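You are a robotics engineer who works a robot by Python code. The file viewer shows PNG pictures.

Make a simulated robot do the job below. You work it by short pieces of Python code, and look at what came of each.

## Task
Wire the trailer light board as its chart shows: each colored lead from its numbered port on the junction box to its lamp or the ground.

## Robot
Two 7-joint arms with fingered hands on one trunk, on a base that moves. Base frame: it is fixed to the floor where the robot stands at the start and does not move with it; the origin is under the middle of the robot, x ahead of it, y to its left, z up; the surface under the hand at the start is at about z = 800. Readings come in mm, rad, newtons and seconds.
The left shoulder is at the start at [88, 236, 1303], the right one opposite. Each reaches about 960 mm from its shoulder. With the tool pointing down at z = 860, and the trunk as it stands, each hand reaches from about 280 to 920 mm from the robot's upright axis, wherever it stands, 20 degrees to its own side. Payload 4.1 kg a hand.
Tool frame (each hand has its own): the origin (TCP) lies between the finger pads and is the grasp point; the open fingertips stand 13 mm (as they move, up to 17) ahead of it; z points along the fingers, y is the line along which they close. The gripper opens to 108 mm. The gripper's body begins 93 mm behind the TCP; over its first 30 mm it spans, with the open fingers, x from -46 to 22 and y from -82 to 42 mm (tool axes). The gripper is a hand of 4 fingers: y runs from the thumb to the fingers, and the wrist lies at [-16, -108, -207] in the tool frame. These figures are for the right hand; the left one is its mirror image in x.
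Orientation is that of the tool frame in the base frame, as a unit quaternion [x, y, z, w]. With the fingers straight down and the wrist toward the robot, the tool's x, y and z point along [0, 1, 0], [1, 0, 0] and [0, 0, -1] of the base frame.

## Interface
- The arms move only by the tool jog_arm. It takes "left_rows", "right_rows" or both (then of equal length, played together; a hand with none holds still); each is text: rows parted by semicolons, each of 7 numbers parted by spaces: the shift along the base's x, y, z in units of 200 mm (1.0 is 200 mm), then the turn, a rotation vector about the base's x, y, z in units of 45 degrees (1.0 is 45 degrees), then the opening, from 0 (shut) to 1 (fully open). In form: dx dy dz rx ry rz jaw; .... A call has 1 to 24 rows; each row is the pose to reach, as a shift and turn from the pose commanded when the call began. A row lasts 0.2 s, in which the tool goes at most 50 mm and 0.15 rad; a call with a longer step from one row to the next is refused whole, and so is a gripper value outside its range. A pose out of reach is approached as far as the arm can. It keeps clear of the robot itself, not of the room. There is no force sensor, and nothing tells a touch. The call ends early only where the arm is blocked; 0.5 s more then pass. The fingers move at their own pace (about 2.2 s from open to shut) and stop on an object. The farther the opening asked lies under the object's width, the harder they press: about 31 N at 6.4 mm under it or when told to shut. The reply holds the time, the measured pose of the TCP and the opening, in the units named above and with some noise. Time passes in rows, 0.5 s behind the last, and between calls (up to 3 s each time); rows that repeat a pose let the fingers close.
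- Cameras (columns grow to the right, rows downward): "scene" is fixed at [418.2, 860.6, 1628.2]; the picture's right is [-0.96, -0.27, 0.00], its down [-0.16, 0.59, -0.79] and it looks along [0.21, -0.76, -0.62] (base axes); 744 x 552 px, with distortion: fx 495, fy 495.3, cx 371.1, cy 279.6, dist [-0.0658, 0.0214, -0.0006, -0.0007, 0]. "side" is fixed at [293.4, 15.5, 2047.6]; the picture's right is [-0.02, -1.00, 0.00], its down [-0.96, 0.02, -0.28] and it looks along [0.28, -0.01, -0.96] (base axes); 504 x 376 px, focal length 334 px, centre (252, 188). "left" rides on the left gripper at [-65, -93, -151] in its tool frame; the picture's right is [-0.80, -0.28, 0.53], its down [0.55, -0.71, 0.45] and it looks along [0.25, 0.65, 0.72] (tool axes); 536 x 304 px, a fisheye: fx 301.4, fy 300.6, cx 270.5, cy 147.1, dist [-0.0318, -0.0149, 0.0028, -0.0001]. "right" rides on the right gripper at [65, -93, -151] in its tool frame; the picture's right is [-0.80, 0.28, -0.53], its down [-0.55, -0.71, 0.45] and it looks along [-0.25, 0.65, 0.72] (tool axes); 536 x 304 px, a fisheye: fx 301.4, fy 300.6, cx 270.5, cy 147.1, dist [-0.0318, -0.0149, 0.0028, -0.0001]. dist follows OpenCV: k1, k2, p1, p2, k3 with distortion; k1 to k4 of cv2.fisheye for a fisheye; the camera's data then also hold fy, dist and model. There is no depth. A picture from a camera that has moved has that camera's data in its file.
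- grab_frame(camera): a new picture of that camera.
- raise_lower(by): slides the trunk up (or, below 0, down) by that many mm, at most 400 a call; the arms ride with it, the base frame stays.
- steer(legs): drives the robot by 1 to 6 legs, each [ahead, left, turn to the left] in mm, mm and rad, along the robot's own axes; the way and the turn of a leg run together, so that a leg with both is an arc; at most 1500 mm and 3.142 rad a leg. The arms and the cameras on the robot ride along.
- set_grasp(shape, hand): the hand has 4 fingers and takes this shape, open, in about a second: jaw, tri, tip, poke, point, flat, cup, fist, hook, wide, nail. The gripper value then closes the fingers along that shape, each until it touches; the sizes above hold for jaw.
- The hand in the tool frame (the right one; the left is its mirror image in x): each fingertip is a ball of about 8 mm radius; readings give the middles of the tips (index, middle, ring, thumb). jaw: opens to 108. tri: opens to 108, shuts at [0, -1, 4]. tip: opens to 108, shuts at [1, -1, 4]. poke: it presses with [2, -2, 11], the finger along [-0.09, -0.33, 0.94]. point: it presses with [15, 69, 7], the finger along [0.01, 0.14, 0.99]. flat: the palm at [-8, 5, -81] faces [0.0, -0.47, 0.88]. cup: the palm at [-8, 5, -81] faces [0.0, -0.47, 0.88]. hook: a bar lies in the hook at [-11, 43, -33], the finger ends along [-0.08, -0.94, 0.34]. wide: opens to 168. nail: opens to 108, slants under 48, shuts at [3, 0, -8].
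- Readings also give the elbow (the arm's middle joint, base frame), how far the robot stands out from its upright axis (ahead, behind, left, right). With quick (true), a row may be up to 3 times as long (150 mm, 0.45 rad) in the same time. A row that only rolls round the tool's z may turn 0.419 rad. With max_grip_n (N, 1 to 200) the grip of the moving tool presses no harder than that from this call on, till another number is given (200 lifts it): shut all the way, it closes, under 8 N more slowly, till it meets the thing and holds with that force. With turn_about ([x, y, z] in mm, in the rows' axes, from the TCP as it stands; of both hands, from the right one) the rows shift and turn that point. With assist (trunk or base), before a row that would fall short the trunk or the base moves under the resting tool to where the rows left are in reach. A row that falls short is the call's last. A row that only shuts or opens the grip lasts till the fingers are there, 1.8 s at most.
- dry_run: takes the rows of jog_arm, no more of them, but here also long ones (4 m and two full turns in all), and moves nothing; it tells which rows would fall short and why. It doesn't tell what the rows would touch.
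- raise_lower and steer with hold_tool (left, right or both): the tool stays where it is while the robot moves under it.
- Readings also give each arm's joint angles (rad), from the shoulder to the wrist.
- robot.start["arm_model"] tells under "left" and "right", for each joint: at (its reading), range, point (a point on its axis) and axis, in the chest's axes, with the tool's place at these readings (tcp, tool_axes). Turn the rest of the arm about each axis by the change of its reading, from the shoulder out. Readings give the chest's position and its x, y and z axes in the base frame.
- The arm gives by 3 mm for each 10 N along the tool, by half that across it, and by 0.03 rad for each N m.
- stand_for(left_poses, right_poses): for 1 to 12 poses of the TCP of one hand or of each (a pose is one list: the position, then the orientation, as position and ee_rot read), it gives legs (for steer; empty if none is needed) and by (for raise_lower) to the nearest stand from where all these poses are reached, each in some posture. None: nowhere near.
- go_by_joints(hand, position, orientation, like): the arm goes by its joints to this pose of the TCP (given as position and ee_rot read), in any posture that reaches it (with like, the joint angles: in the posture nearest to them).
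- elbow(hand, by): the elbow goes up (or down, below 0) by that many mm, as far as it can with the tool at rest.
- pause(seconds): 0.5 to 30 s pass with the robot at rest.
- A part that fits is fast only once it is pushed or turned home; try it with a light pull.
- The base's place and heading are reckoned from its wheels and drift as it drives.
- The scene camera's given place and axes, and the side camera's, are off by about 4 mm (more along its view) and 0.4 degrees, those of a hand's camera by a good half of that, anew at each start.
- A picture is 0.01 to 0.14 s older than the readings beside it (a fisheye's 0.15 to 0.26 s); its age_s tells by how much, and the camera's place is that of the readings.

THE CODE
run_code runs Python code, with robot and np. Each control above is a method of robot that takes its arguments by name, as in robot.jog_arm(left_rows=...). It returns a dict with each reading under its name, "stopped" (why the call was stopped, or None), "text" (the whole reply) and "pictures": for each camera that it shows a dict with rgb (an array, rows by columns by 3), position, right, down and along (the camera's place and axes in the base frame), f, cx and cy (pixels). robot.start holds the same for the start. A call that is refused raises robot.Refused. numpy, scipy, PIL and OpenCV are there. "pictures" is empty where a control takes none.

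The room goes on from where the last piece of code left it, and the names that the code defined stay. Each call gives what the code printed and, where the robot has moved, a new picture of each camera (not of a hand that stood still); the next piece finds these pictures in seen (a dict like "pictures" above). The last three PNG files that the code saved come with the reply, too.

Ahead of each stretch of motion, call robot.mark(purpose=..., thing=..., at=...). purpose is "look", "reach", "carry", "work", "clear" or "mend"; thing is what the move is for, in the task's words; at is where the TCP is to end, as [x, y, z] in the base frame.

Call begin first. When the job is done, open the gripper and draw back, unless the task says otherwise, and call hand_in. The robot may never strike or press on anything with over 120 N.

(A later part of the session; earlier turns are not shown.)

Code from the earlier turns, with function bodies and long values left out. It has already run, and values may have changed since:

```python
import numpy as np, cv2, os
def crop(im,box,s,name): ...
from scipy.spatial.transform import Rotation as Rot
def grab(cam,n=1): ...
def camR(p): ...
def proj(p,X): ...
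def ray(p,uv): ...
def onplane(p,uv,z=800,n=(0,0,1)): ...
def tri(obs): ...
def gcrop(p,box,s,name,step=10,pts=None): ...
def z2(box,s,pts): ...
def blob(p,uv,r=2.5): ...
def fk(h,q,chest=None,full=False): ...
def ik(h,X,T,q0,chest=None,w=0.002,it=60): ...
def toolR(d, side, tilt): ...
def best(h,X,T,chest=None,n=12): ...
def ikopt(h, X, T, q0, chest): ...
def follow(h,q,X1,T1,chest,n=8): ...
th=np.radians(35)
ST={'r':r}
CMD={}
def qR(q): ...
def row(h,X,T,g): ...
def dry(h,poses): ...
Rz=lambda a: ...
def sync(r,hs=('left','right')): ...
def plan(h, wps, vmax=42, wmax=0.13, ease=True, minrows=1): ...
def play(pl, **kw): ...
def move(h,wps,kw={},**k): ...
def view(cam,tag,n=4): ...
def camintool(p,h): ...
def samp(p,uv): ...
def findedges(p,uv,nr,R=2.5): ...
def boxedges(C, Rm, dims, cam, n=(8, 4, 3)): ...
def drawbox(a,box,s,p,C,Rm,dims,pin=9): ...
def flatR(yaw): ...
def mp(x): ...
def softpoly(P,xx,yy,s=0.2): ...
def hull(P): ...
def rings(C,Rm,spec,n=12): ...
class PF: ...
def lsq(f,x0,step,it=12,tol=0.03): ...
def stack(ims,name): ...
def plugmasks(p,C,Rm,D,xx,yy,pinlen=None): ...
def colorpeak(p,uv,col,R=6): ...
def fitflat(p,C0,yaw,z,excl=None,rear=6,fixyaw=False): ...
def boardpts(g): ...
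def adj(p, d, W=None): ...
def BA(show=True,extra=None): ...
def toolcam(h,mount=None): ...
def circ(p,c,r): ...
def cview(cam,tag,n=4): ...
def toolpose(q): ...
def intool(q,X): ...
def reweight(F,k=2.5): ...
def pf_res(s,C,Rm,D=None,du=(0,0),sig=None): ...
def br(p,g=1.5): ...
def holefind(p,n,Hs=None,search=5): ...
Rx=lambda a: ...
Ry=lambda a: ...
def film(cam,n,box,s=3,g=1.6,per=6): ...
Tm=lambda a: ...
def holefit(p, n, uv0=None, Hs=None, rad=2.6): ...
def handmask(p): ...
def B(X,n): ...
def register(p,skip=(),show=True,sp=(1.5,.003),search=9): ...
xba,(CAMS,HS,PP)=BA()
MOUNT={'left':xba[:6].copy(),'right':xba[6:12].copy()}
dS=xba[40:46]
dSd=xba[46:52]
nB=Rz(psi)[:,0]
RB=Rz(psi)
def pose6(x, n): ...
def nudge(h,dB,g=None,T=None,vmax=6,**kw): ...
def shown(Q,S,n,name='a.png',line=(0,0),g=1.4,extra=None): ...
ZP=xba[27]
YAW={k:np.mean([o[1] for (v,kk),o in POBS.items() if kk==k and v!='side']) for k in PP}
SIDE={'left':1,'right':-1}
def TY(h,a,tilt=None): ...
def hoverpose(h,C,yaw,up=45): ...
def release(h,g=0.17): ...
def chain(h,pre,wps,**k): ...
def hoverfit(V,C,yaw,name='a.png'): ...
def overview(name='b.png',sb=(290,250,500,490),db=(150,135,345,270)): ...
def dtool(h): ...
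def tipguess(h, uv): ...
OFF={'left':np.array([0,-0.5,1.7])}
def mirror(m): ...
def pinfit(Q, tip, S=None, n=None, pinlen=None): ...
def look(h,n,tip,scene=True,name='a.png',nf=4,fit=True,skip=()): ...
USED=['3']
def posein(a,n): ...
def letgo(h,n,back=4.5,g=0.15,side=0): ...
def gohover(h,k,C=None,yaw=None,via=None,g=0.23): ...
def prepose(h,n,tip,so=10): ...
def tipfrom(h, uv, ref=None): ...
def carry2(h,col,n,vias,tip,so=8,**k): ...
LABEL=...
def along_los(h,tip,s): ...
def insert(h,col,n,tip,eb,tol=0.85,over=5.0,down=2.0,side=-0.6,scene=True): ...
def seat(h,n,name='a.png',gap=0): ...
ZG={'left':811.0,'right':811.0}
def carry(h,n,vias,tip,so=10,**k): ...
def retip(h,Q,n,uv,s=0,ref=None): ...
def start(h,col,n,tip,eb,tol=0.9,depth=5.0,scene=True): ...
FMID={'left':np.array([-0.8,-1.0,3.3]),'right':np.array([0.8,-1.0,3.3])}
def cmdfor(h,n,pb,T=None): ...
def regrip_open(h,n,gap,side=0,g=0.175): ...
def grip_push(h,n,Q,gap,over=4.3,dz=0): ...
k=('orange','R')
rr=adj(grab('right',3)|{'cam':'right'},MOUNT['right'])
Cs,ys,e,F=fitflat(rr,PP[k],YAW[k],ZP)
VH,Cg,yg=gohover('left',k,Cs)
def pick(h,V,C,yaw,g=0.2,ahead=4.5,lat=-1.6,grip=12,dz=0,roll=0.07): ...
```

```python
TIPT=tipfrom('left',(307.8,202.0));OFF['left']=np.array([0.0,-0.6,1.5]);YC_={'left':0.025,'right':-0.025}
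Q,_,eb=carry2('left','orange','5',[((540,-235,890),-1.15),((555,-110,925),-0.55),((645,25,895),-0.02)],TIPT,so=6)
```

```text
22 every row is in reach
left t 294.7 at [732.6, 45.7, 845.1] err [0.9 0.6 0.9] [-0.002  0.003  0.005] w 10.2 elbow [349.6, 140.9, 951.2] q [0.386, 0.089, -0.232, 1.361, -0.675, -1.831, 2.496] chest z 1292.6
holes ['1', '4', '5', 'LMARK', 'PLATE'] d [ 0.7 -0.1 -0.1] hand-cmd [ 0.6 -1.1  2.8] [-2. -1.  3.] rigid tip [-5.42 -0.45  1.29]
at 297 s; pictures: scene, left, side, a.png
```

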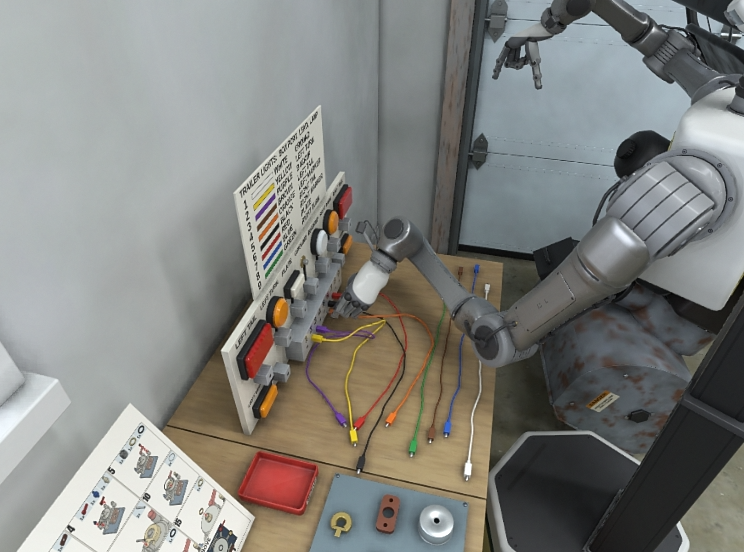

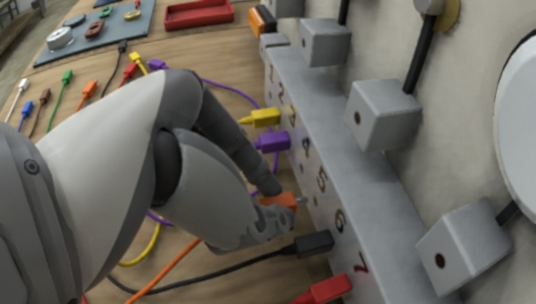

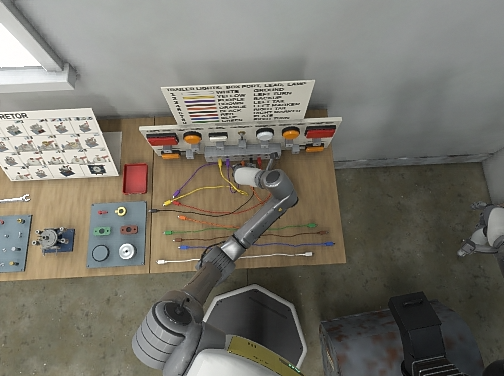

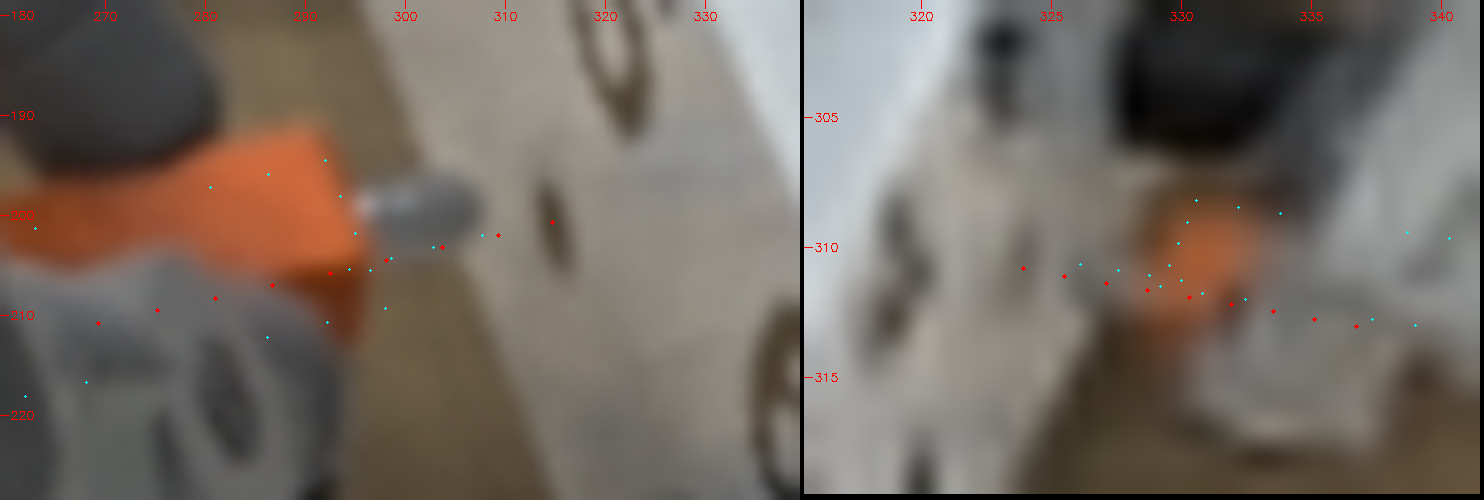

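```python
def utool(h): return np.array([-np.sin(th)*SIDE[h],0,-np.cos(th)])
def tipat(h,uv,up): return onplane(toolcam(h,MOUNT[h]),uv,up,utool(h))
def retip(h,Q,n,uv,up):
    tip=tipat(h,uv,up);x,T=toolpose(Q);eb=B(x+T@tip,n);print('tip',tip.round(1),eb);return tip,eb
def insert(h,col,n,tip,eb,tol=0.9,scene=True,end=13.5):
    robot.mark(purpose="work",thing=f"{col} lead's plug into {LABEL[n]}",at=[float(v) for v in CMD[h][0]+(9.6-eb[0])*nB])
    aim=np.array([0,0,-0.3])
    for it in range(3):
        e=eb-aim
        if np.hypot(e[1],e[2])<=tol: break
        fw=max(-1.5-eb[0],0)*(0.8 if eb[0]<-4.5 else 1)
        nudge(h,[fw,-0.9*e[1],-0.9*e[2]],vmax=3);Q,_,eb=look(h,n,tip,fit=False,name='b.png',scene=scene)
    e=eb-aim
    if np.hypot(e[1],e[2])>tol+0.3: print('not aligned');return None,eb
    X,T,_=CMD[h];P=lambda d,y,z:X+RB@[d-eb[0],y*SIDE[h]-e[1],z-e[2]]
    move(h,[(P(max(eb[0]+.3,-0.3),0,0),T,0),(P(3.5,0,-0.8),T,0),(P(8,-0.4,-2.2),T,0),(P(end,-0.6,-3.0),T,0)],vmax=3.2)
    print(ST['r'][h+'_fingertips'])
    return seat(h,n),eb
TIPT,eb=retip('left',Q,'5',(307.8,199.3),-8.6)
Q,eb=insert('left','orange','5',TIPT,eb)
```

```text
tip [-16.8   1.   22.3] [-4.46  2.06  0.53]
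left t 297.9 at [735.7, 42.7, 846.5] err [ 1.  -0.7  3. ] [-0.002  0.003  0.005] w 10.3 elbow [350.5, 137.8, 949.9] q [0.394, 0.087, -0.23, 1.349, -0.674, -1.826, 2.499] chest z 1292.7
holes ['1', '4', 'LMARK', 'PLATE'] d [-0.5 -0.9  0.3] hand-cmd [ 0.  -0.8  2.6] [-2.  1.  4.] rigid tip [-2.08  0.48 -0.43]
left t 302.4 at [748.0, 44.1, 843.5] err [-2.3  1.4  2.9] [-0.002  0.001  0.007] w 10.0 elbow [360.9, 135.6, 957.3] q [0.424, 0.096, -0.218, 1.293, -0.66, -1.799, 2.508] chest z 1293.4
[[-0.5, 12.3, 3.9], [9.2, -1.9, -63.8], [27.3, -4.7, -70.5], [-1.0, -11.2, 3.1]]
holes ['1', 'PLATE'] hand-cmd [-2.1  0.8  3. ] tips [[-12.8, 11.7, 2.8], [-12.1, -11.8, 3.7]]
at 303 s; pictures: scene, left, side, b.png, a.png
```

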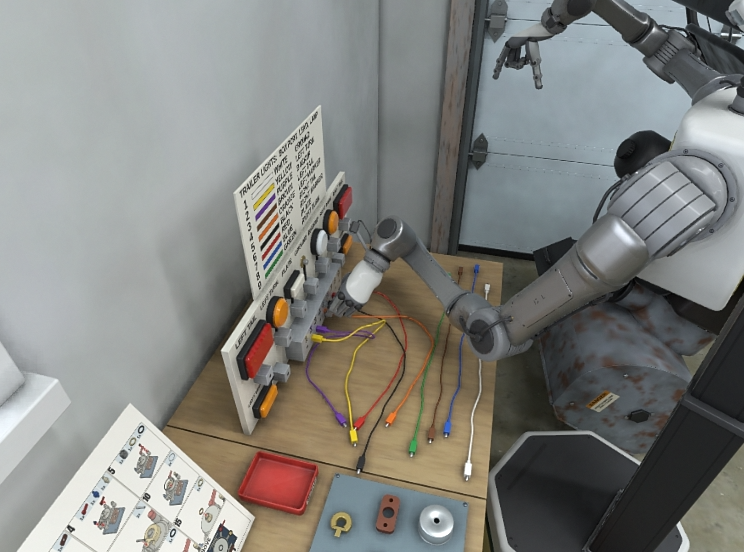

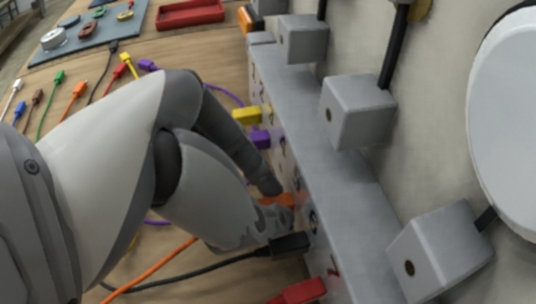

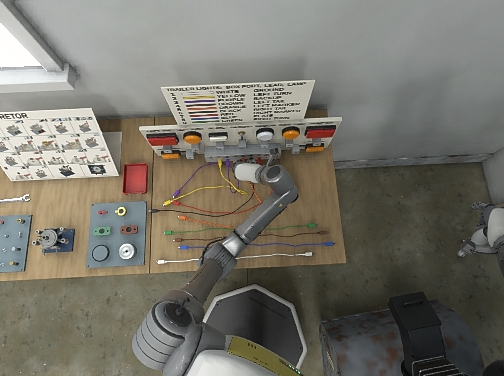

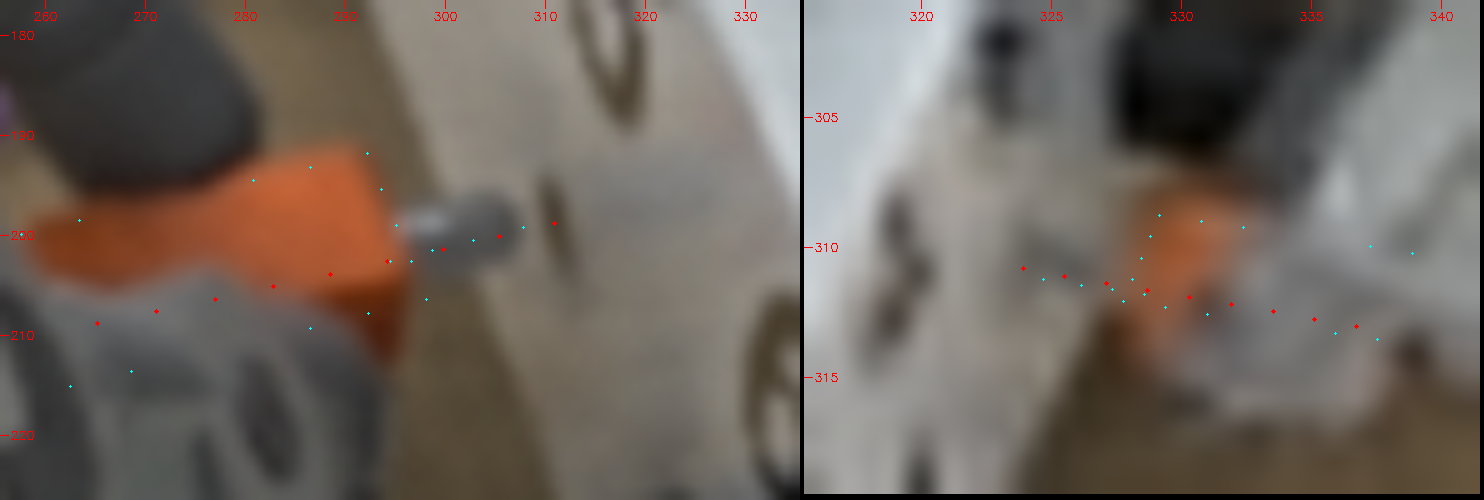

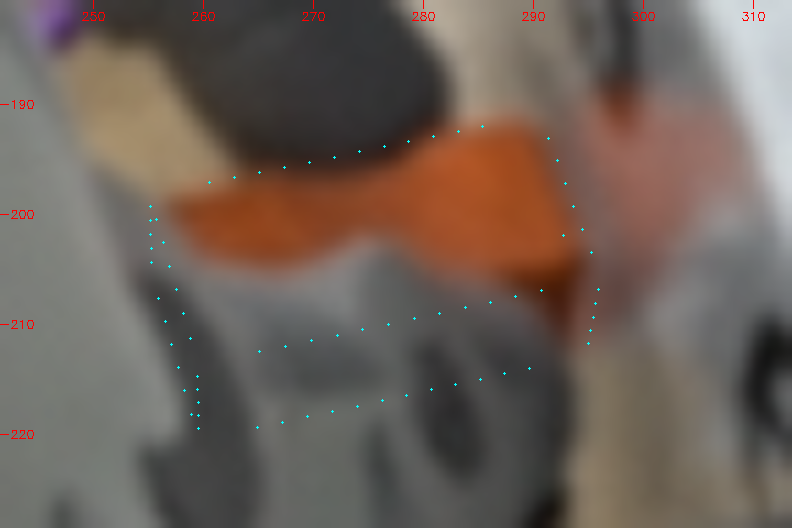

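```python
r=nudge('left',[1.6,0,-0.2],vmax=3)
Q=seat('left','5')
for n in ('GND','BACK','PLATE','LTURN','LMARK','4','1'):
    uv=proj(Q,HS[n])[0];u0=holefind(Q,n,search=4)
    if u0 is None: continue
    print(n,uv.round(1),[(rad,)+tuple(np.round(np.r_[holefit(Q,n,u0,rad=rad)[0]-uv,holefit(Q,n,u0,rad=rad)[1:]],3).tolist()) for rad in (2.3,2.6,2.9)])
```

```text
left t 305.9 at [748.4, 44.1, 843.7] err [-3.5  1.3  3.3] [-0.002  0.001  0.007] w 10.0 elbow [362.4, 133.6, 958.1] q [0.424, 0.096, -0.216, 1.29, -0.658, -1.798, 2.508] chest z 1291.6
holes ['1', 'PLATE', 'GND'] hand-cmd [-3.   0.8  2.9] tips [[-12.2, 11.8, 2.5], [-11.5, -11.7, 3.5]]
GND [327.4 114.4] [(2.3, 0.047, 0.416, 0.811, 0.119), (2.6, 0.044, 0.427, 0.759, 0.084), (2.9, 0.018, 0.427, 0.711, 0.052)]
BACK [408.6 268.2] [(2.3, -0.735, -1.296, 0.905, 0.231), (2.6, -0.359, -0.23, 0.874, 0.162), (2.9, -0.342, 0.005, 0.848, 0.089)]
PLATE [280.5  39.2] [(2.3, -2.012, 5.333, -0.641, 0.129), (2.6, -2.032, 5.773, -0.57, 0.132), (2.9, -3.027, 1.182, -0.176, 0.151)]
LMARK [247.7  48. ] [(2.3, -8.093, -2.447, 0.332, 0.013), (2.6, -8.241, -2.398, 0.28, 0.015), (2.9, -8.247, -2.408, 0.239, 0.015)]
4 [279.5 167.7] [(2.3, -0.08, -0.235, 0.659, 0.037), (2.6, -0.096, -0.245, 0.58, 0.029), (2.9, -0.116, -0.253, 0.523, 0.022)]
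1 [252.8  93.6] [(2.3, -6.888, 0.013, 0.322, 0.021), (2.6, -6.923, -0.17, 0.28, 0.021), (2.9, -6.931, -0.386, 0.245, 0.021)]
at 307 s; pictures: scene, side, a.png
```

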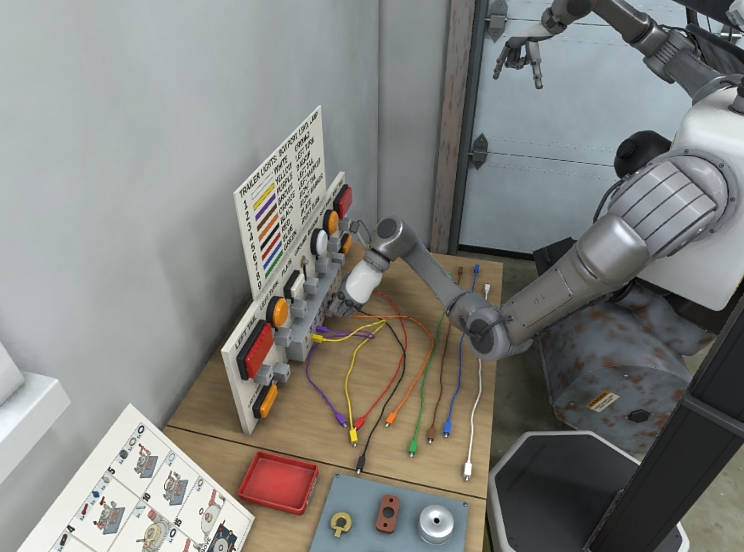

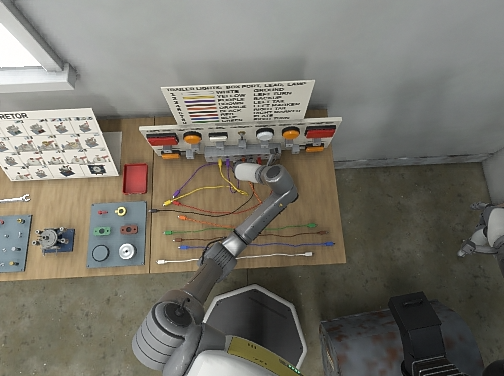

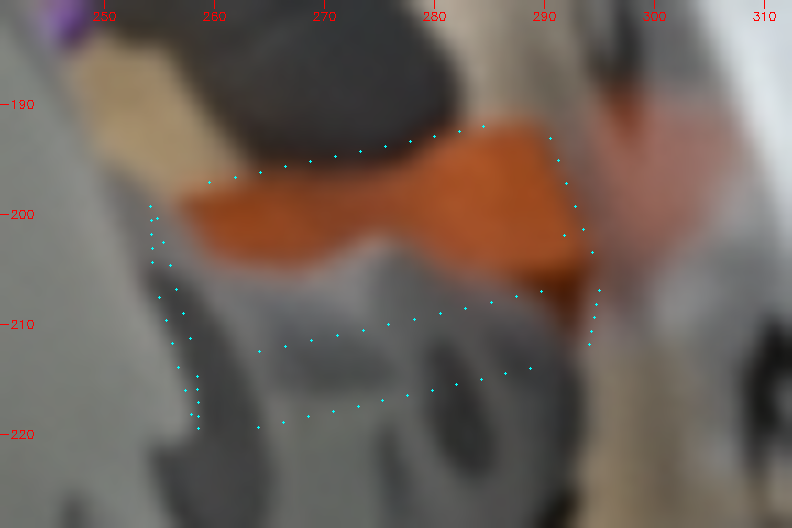

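```python
holefit.__defaults__=(None,None,3.05)
robot.mark(purpose="clear",thing="orange lead's plug in port 5",at=[720,30,888])
Qa=letgo('left','5',back=4.5,g=0.165,side=2.0)
def refresh(k,cam='right'):
    p=grab(cam,3)|{'cam':cam};p=adj(p,{'scene':dS,'side':dSd}.get(cam,MOUNT.get(cam)))
    Cs,ys,e,F=fitflat(p,PP[k],YAW[k],ZP);print('refresh',Cs.round(1),round(ys,2),round(e,1),PP[k].round(1));return Cs
k=('green','R')
VH,Cg,yg=gohover('left',k,refresh(k))
```

```text
left t 309.5 at [719.1, 31.1, 888.0] err [-1.7  1.2  1.3] [-0.003  0.003  0.002] w 26.3 elbow [353.7, 131.2, 954.6] q [0.41, 0.075, -0.248, 1.456, -0.698, -1.936, 2.435] chest z 1292.4
['1', '4', 'LTURN', 'PLATE', 'GND', 'BACK']
refresh [ 502.9 -208.2  806.2] -1.57 2.0 [ 501.2 -206.5  806.2]
left t 314.7 at [477.8, -186.9, 852.0] err [-2.2  0.1  0.5] [0.006 0.003 0.004] w 26.4 elbow [287.2, 253.4, 924.6] q [0.115, 0.29, -0.899, 1.99, -0.396, -1.276, 1.782] chest z 1292.5
plug [ 500.6 -208.9  806.2] yaw -1.537 rms 1.58 hand-cmd [-0.7 -1.5 -0.2]
at 316 s; pictures: scene, left, side, c.png, a.png
```

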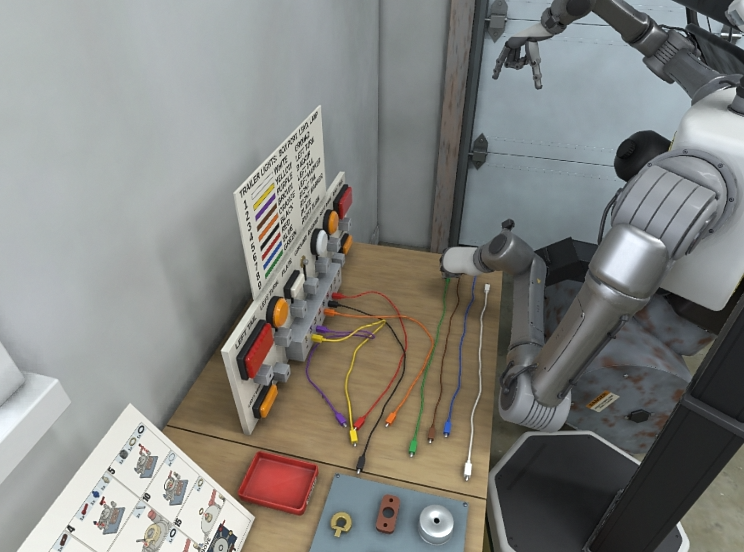

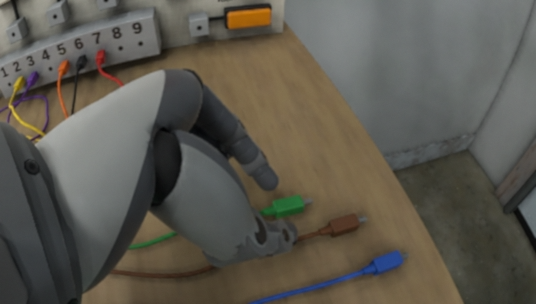

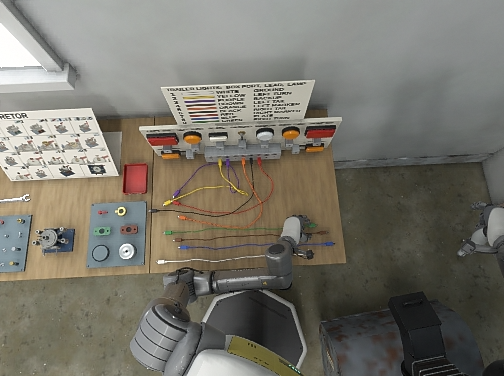

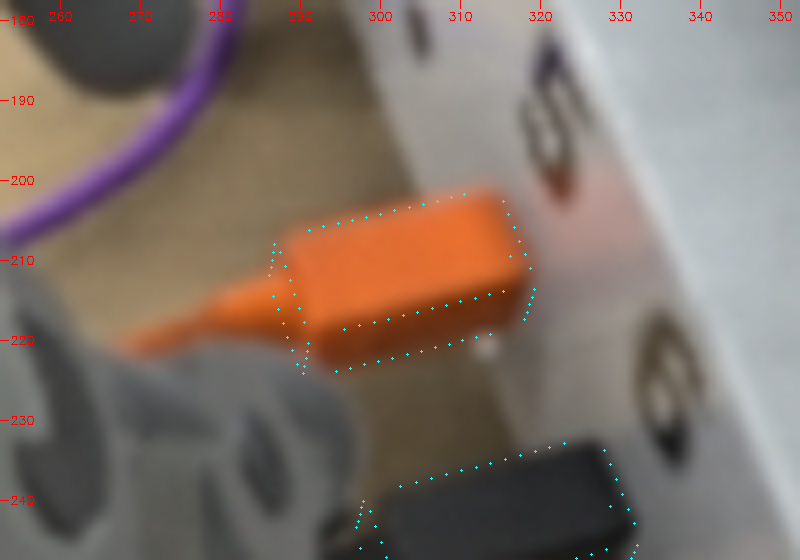

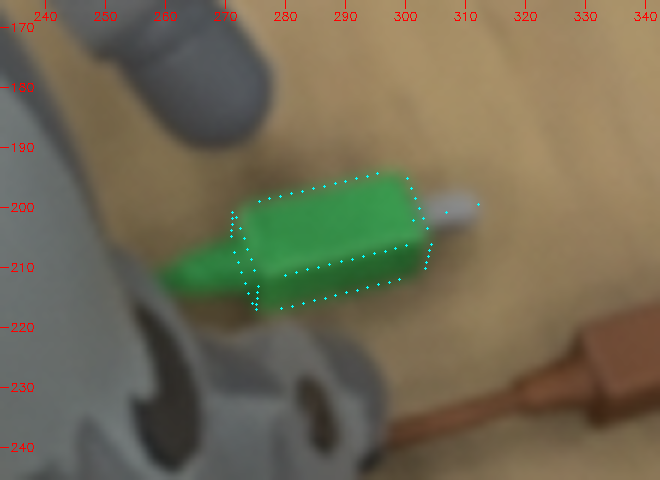

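```python
a=gcrop(br(Qa,1.3),(100,60,400,304),4,None,20)
Qh=register(VH,skip=USED)
bx=(0,30,170,135);b=gcrop(br(Qh,1.3),bx,7,None)
for m in USED: drawbox(b,bx,7,Qh,HS[m]-12*nB,RB,(24,12,9),0)
stack([a,b],'a.png');sc,sd=overview()
```

```text
reg [ 0.2 -0.1 -0.8] [ 0.1 -0.6  1.7] {'1': [-0.1, -0.1], '4': [-0.0, -0.0], '8': [-0.0, 0.0], '9': [-0.0, 0.0], 'PLATE': [0.1, 0.0], 'GND': [0.0, 0.0], 'RMARK': [0.1, -0.1]} sd [0.73 0.93 0.84]
at 319 s; pictures: a.png, b.png
```

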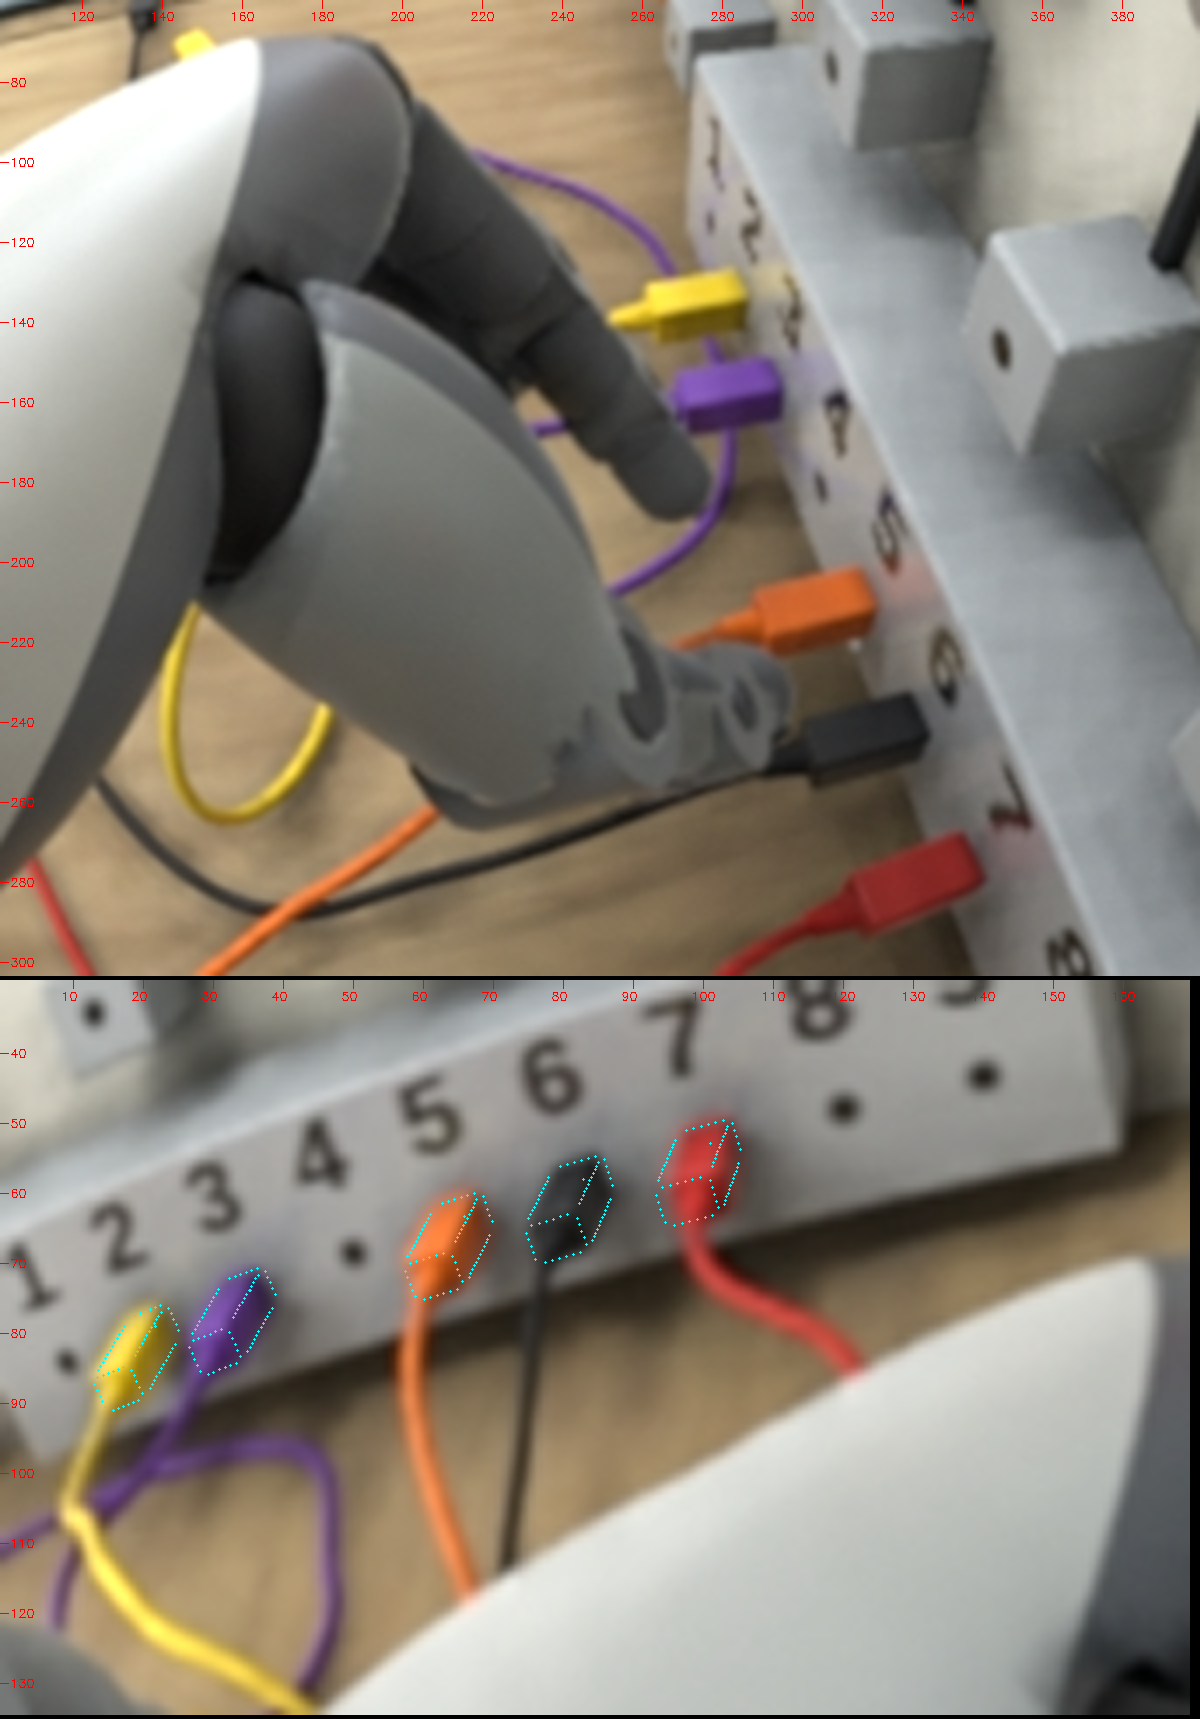

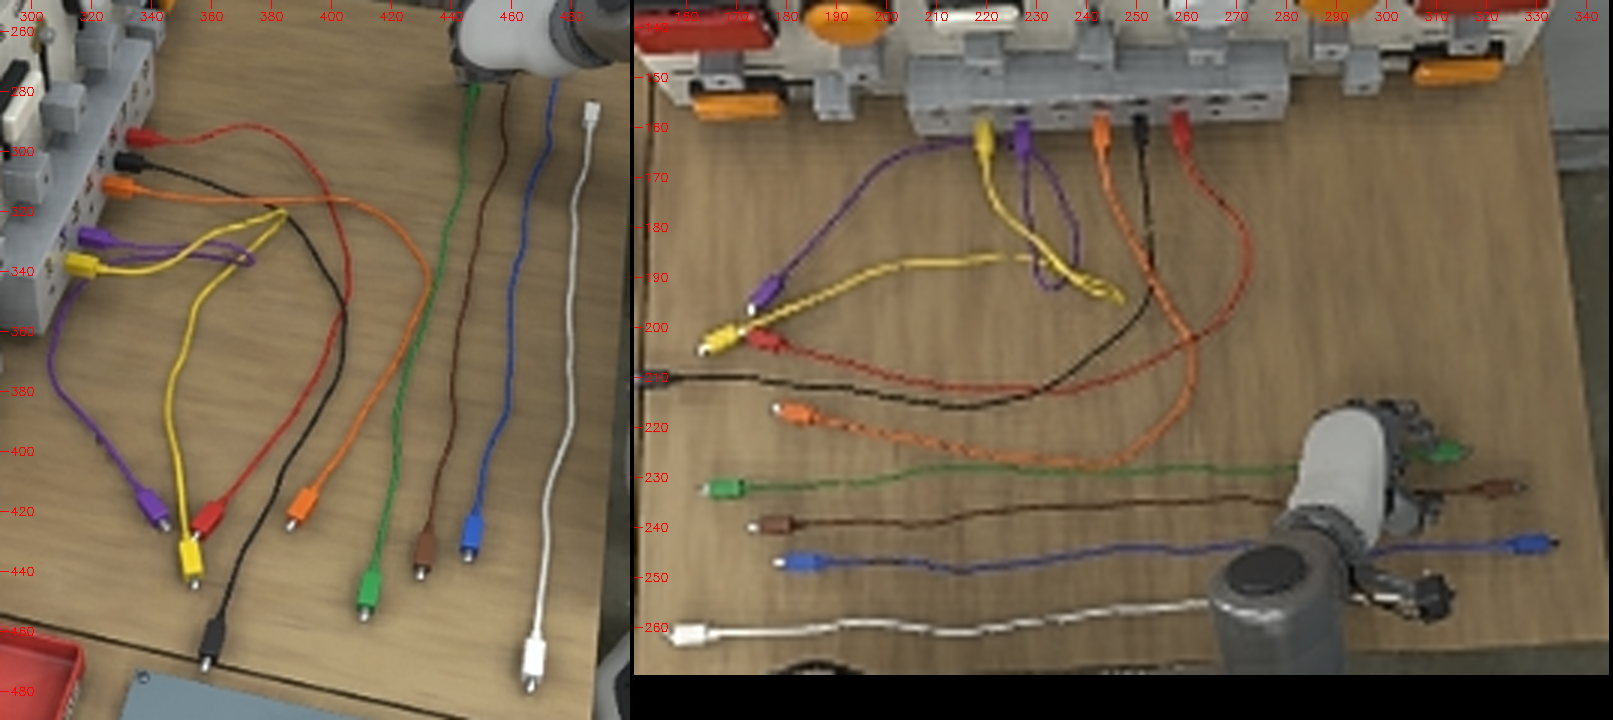

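```python
ZG={'left':811.5,'right':811.5}
VG=pick('left',VH,Cg,yg,g=0.185,ahead=5)
```

```text
left t 324.0 at [501.8, -204.0, 813.1] err [-1.  -1.   2.4] [-0.002 -0.002 -0.001] w 9.9 elbow [296.3, 240.9, 924.0] q [0.152, 0.272, -0.857, 1.838, -0.312, -1.171, 1.813] chest z 1293.5
[[-0.8, 11.3, 4.1], [8.2, -3.1, -57.7], [27.1, -8.7, -65.7], [0.2, -12.7, 3.6]] hand z 813.1
at 325 s; pictures: scene, left, side, a.png
```

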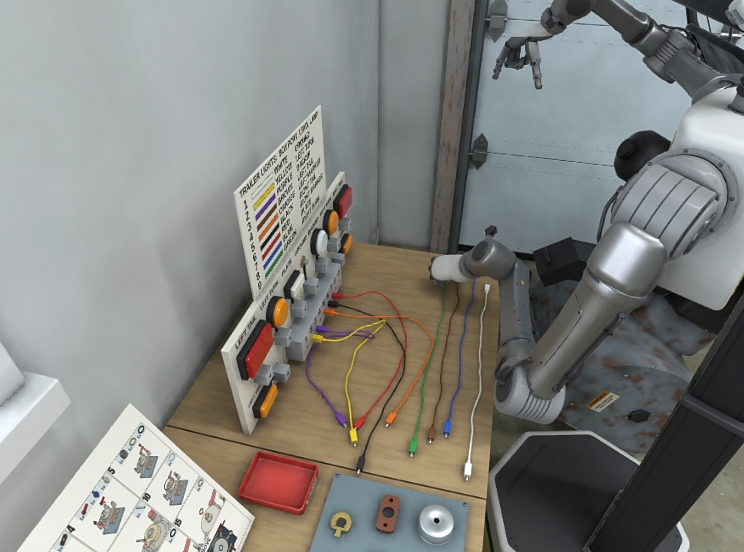

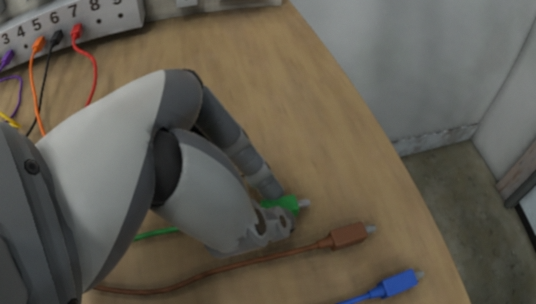

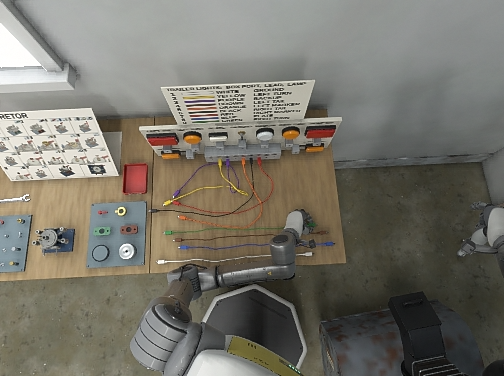

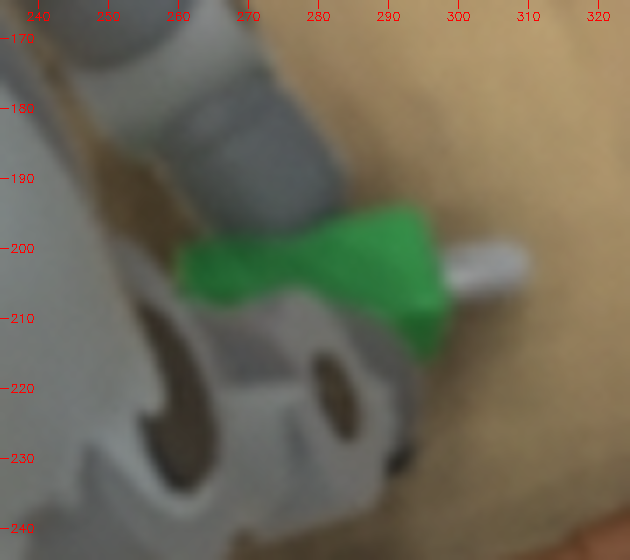

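```python
TIPT=tipat('left',(310.3,202.2),-7.8);OFF['left']=np.array([0.2,-0.8,2.2])
Q,_,eb=carry2('left','green','9',[((505,-175,900),-1.35),((560,-140,955),-0.95),((640,-100,930),-0.35),((690,-78,875),0.03)],TIPT,so=6)
```

```text
21 every row is in reach
left t 330.0 at [734.0, -75.0, 846.1] err [ 0.7 -0.9  2.6] [ 0.    -0.001 -0.001] w 7.5 elbow [378.4, 63.3, 991.4] q [0.609, -0.01, -0.354, 1.031, -0.588, -1.855, 2.7] chest z 1293.3
holes ['1', '4', '8', '9', 'GND', 'BACK', 'RTURN'] d [-0.5 -0.9  0.6] hand-cmd [ 1.6 -1.5  1.4] [-1. -3. -2.] rigid tip [-4.6  -0.75 -0.72]
at 332 s; pictures: scene, left, side, a.png
```

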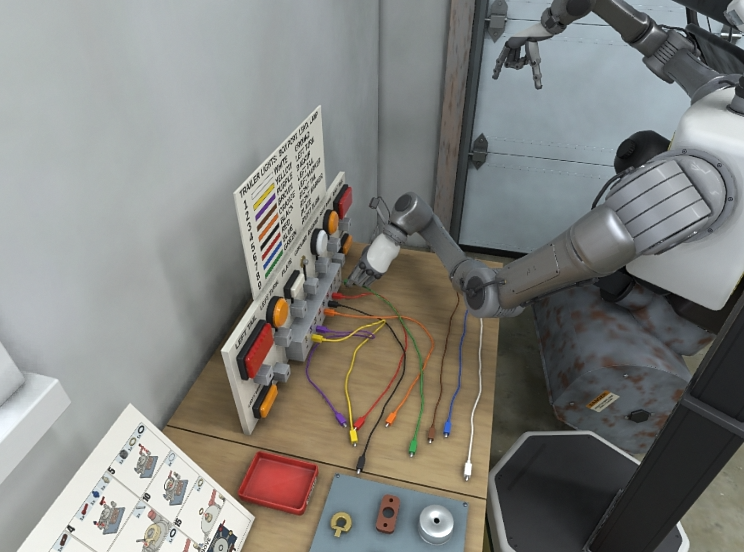

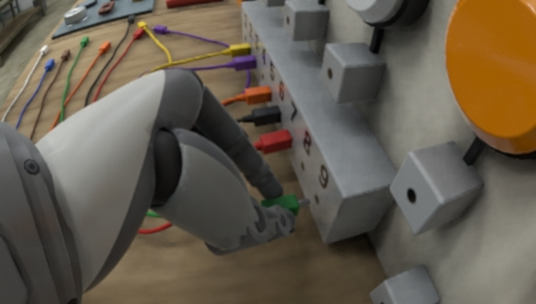

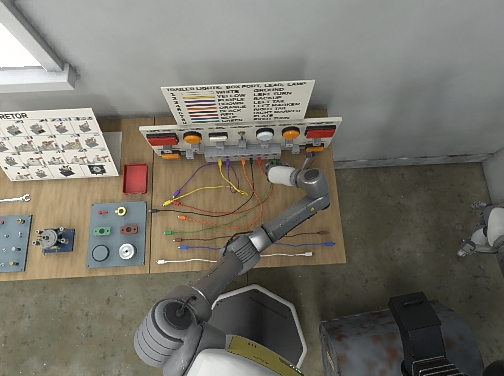

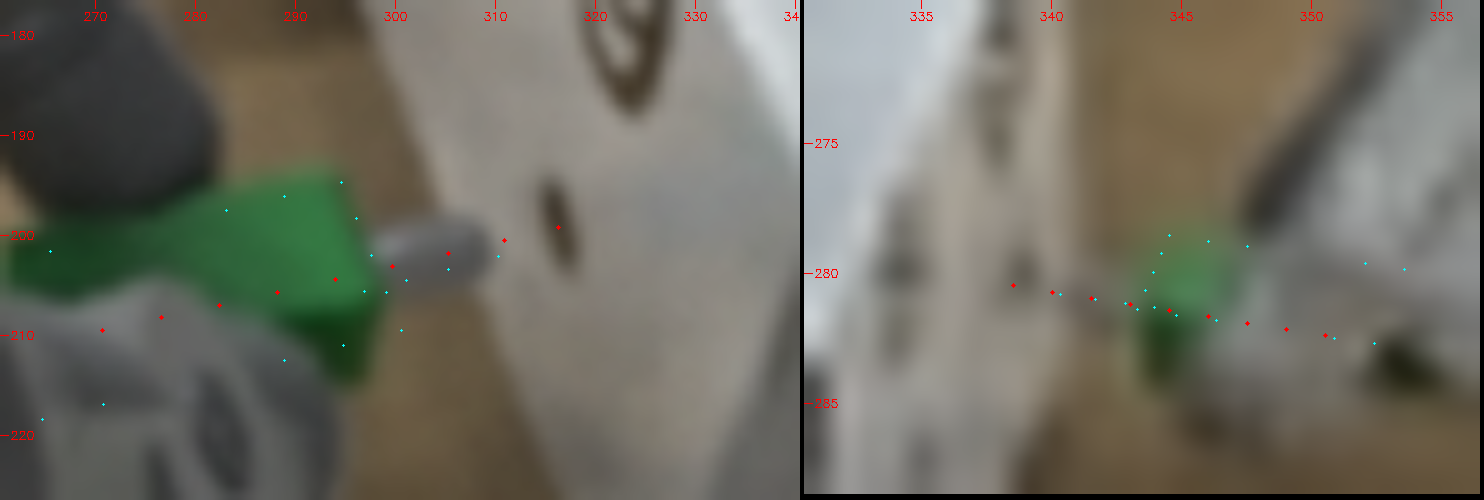

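```python
TIPT,eb=retip('left',Q,'9',(309.7,201),-7.8)
Q,eb=insert('left','green','9',TIPT,eb,end=14.2)
```

```text
tip [-17.7  -1.2  21.9] [-4.67  0.27 -0.72]
left t 334.6 at [752.1, -74.8, 842.8] err [-0.1 -0.4  1.9] [ 0.001 -0.003 -0.003] w 9.6 elbow [391.0, 56.9, 1001.6] q [0.644, 0.0, -0.342, 0.963, -0.569, -1.815, 2.712] chest z 1292.8
[[-1.7, 7.2, 3.5], [9.2, -2.0, -62.8], [27.8, -2.9, -71.2], [-1.4, -9.8, 2.3]]
holes ['1', '4', 'LMARK', 'GND', 'BACK', 'RTURN'] hand-cmd [-0.   1.2  0.5] tips [[-11.2, 10.0, 1.7], [-11.7, -7.1, 2.3]]
at 336 s; pictures: scene, left, side, a.png
```

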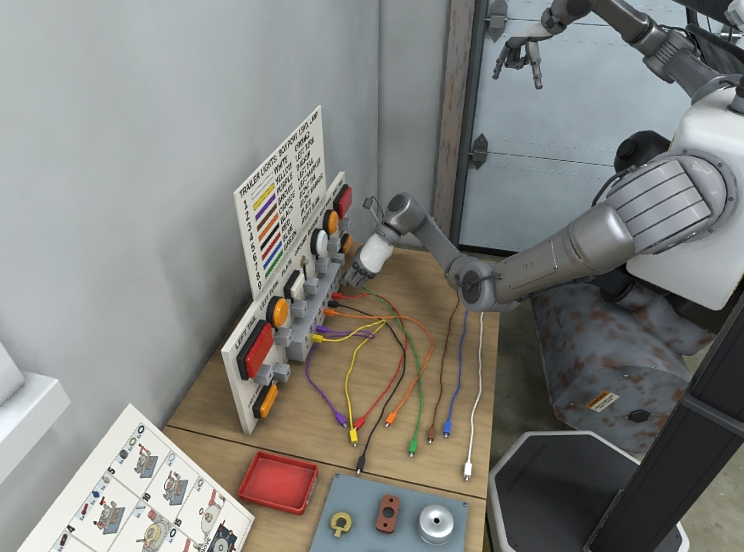

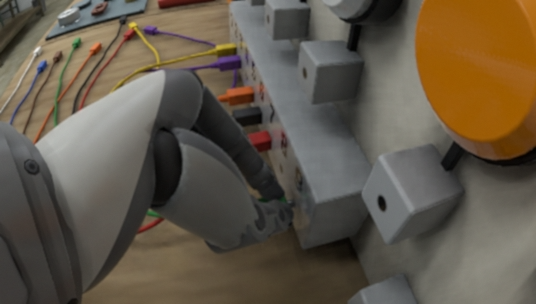

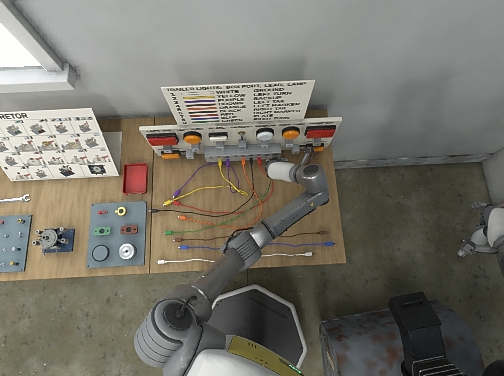

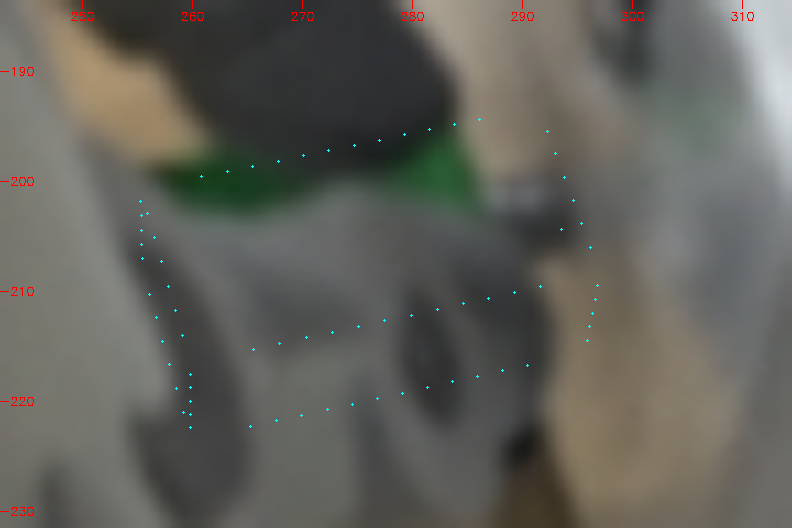

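```python
robot.mark(purpose="mend",thing="green lead's plug in port 9",at=[float(v) for v in cmdfor('left','9',[-22,0,-1])])
def regrip_open(h,n,gap,side=0,g=0.175,pre=None):
    X,T,_=CMD[h];out=[]
    if pre is not None: X=X+RB@np.array(pre,float);out=[(X,T,0),(X,T,0)]
    X2=cmdfor(h,n,[-gap-17,side,-1.0]);d=RB.T@(X2-X)
    Xa=X+RB@[0,d[1]*0.5,0.8];Xb=X+RB@[d[0]*0.8,d[1],0.5]
    return out+[(Xa,T,g),(Xa,T,g),(Xa,T,g),(Xb,T,g),((Xb+X2)/2,T,g),(X2,T,g)]
r=play({'left':regrip_open('left','9',5,0,0.21,pre=[1.0,-1.8,1.0])})
Q=seat('left','9',gap=5)
```

```text
left t 338.2 at [743.2, -75.7, 839.1] err [ 0.8 -0.9  1.3] [ 0.001 -0.003 -0.003] w 23.7 elbow [383.1, 60.7, 998.0] q [0.628, 0.002, -0.37, 0.986, -0.555, -1.833, 2.724] chest z 1292.3
holes ['1', '4', '8', 'GND', 'BACK', 'RTURN'] hand-cmd [ 1.1 -0.9  0.9] tips [[-22.2, 19.1, -2.3], [-21.7, -19.8, -2.3]]
at 339 s; pictures: scene, left, side, a.png
```

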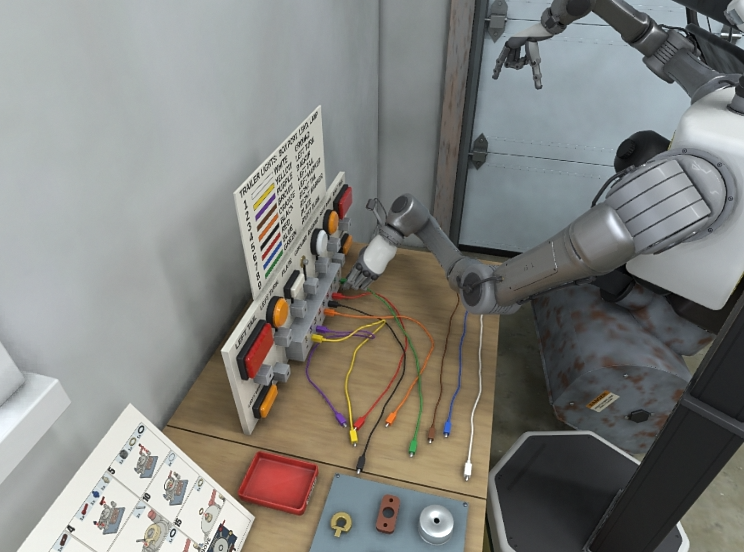

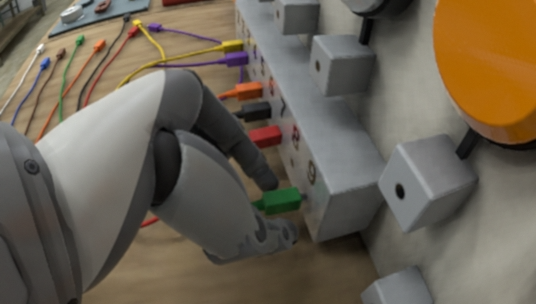

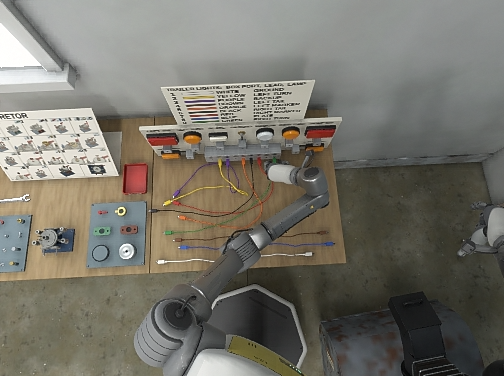

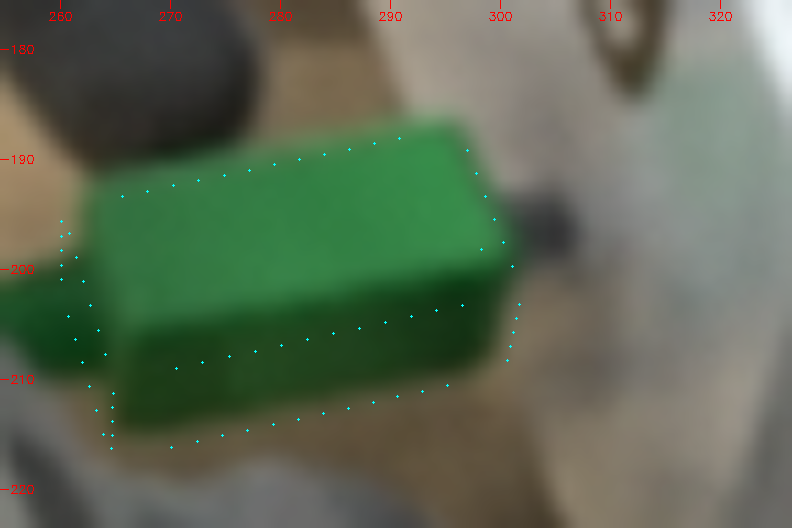

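```python
def grip_push(h,n,Q,gap,over=4.8,dz=0,dy=0):
    X,T,g=CMD[h];x,Tq=toolpose(Q);m=B(x+Tq@FMID[h],n)
    X1=X+RB@[0,-m[1]+dy,-0.7-m[2]+dz];X2=X1+RB@[gap+over,0,-0.2]
    pl=chain(h,[(X1,T,0.12),(X1,T,0),(X1,T,0)],[(X2,T,0)],vmax=3)
    play({h:pl},max_grip_n=18);return seat(h,n)
robot.mark(purpose="work",thing="green lead's plug into port 9",at=[float(v) for v in CMD['left'][0]+9*nB])
Q=grip_push('left','9',Q,5.0)
```

```text
left t 342.5 at [748.0, -75.0, 839.2] err [-4.2 -1.   0.9] [ 0.001  0.002 -0.003] w 12.4 elbow [390.8, 61.5, 1000.1] q [0.642, 0.005, -0.363, 0.962, -0.545, -1.82, 2.724] chest z 1293.3
holes ['1', '4', '8', 'LMARK', 'GND', 'BACK', 'RTURN'] hand-cmd [-3.5 -1.  -0. ] tips [[-15.5, 12.2, -1.8], [-15.4, -10.0, -0.6]]
at 344 s; pictures: scene, left, side, a.png
```

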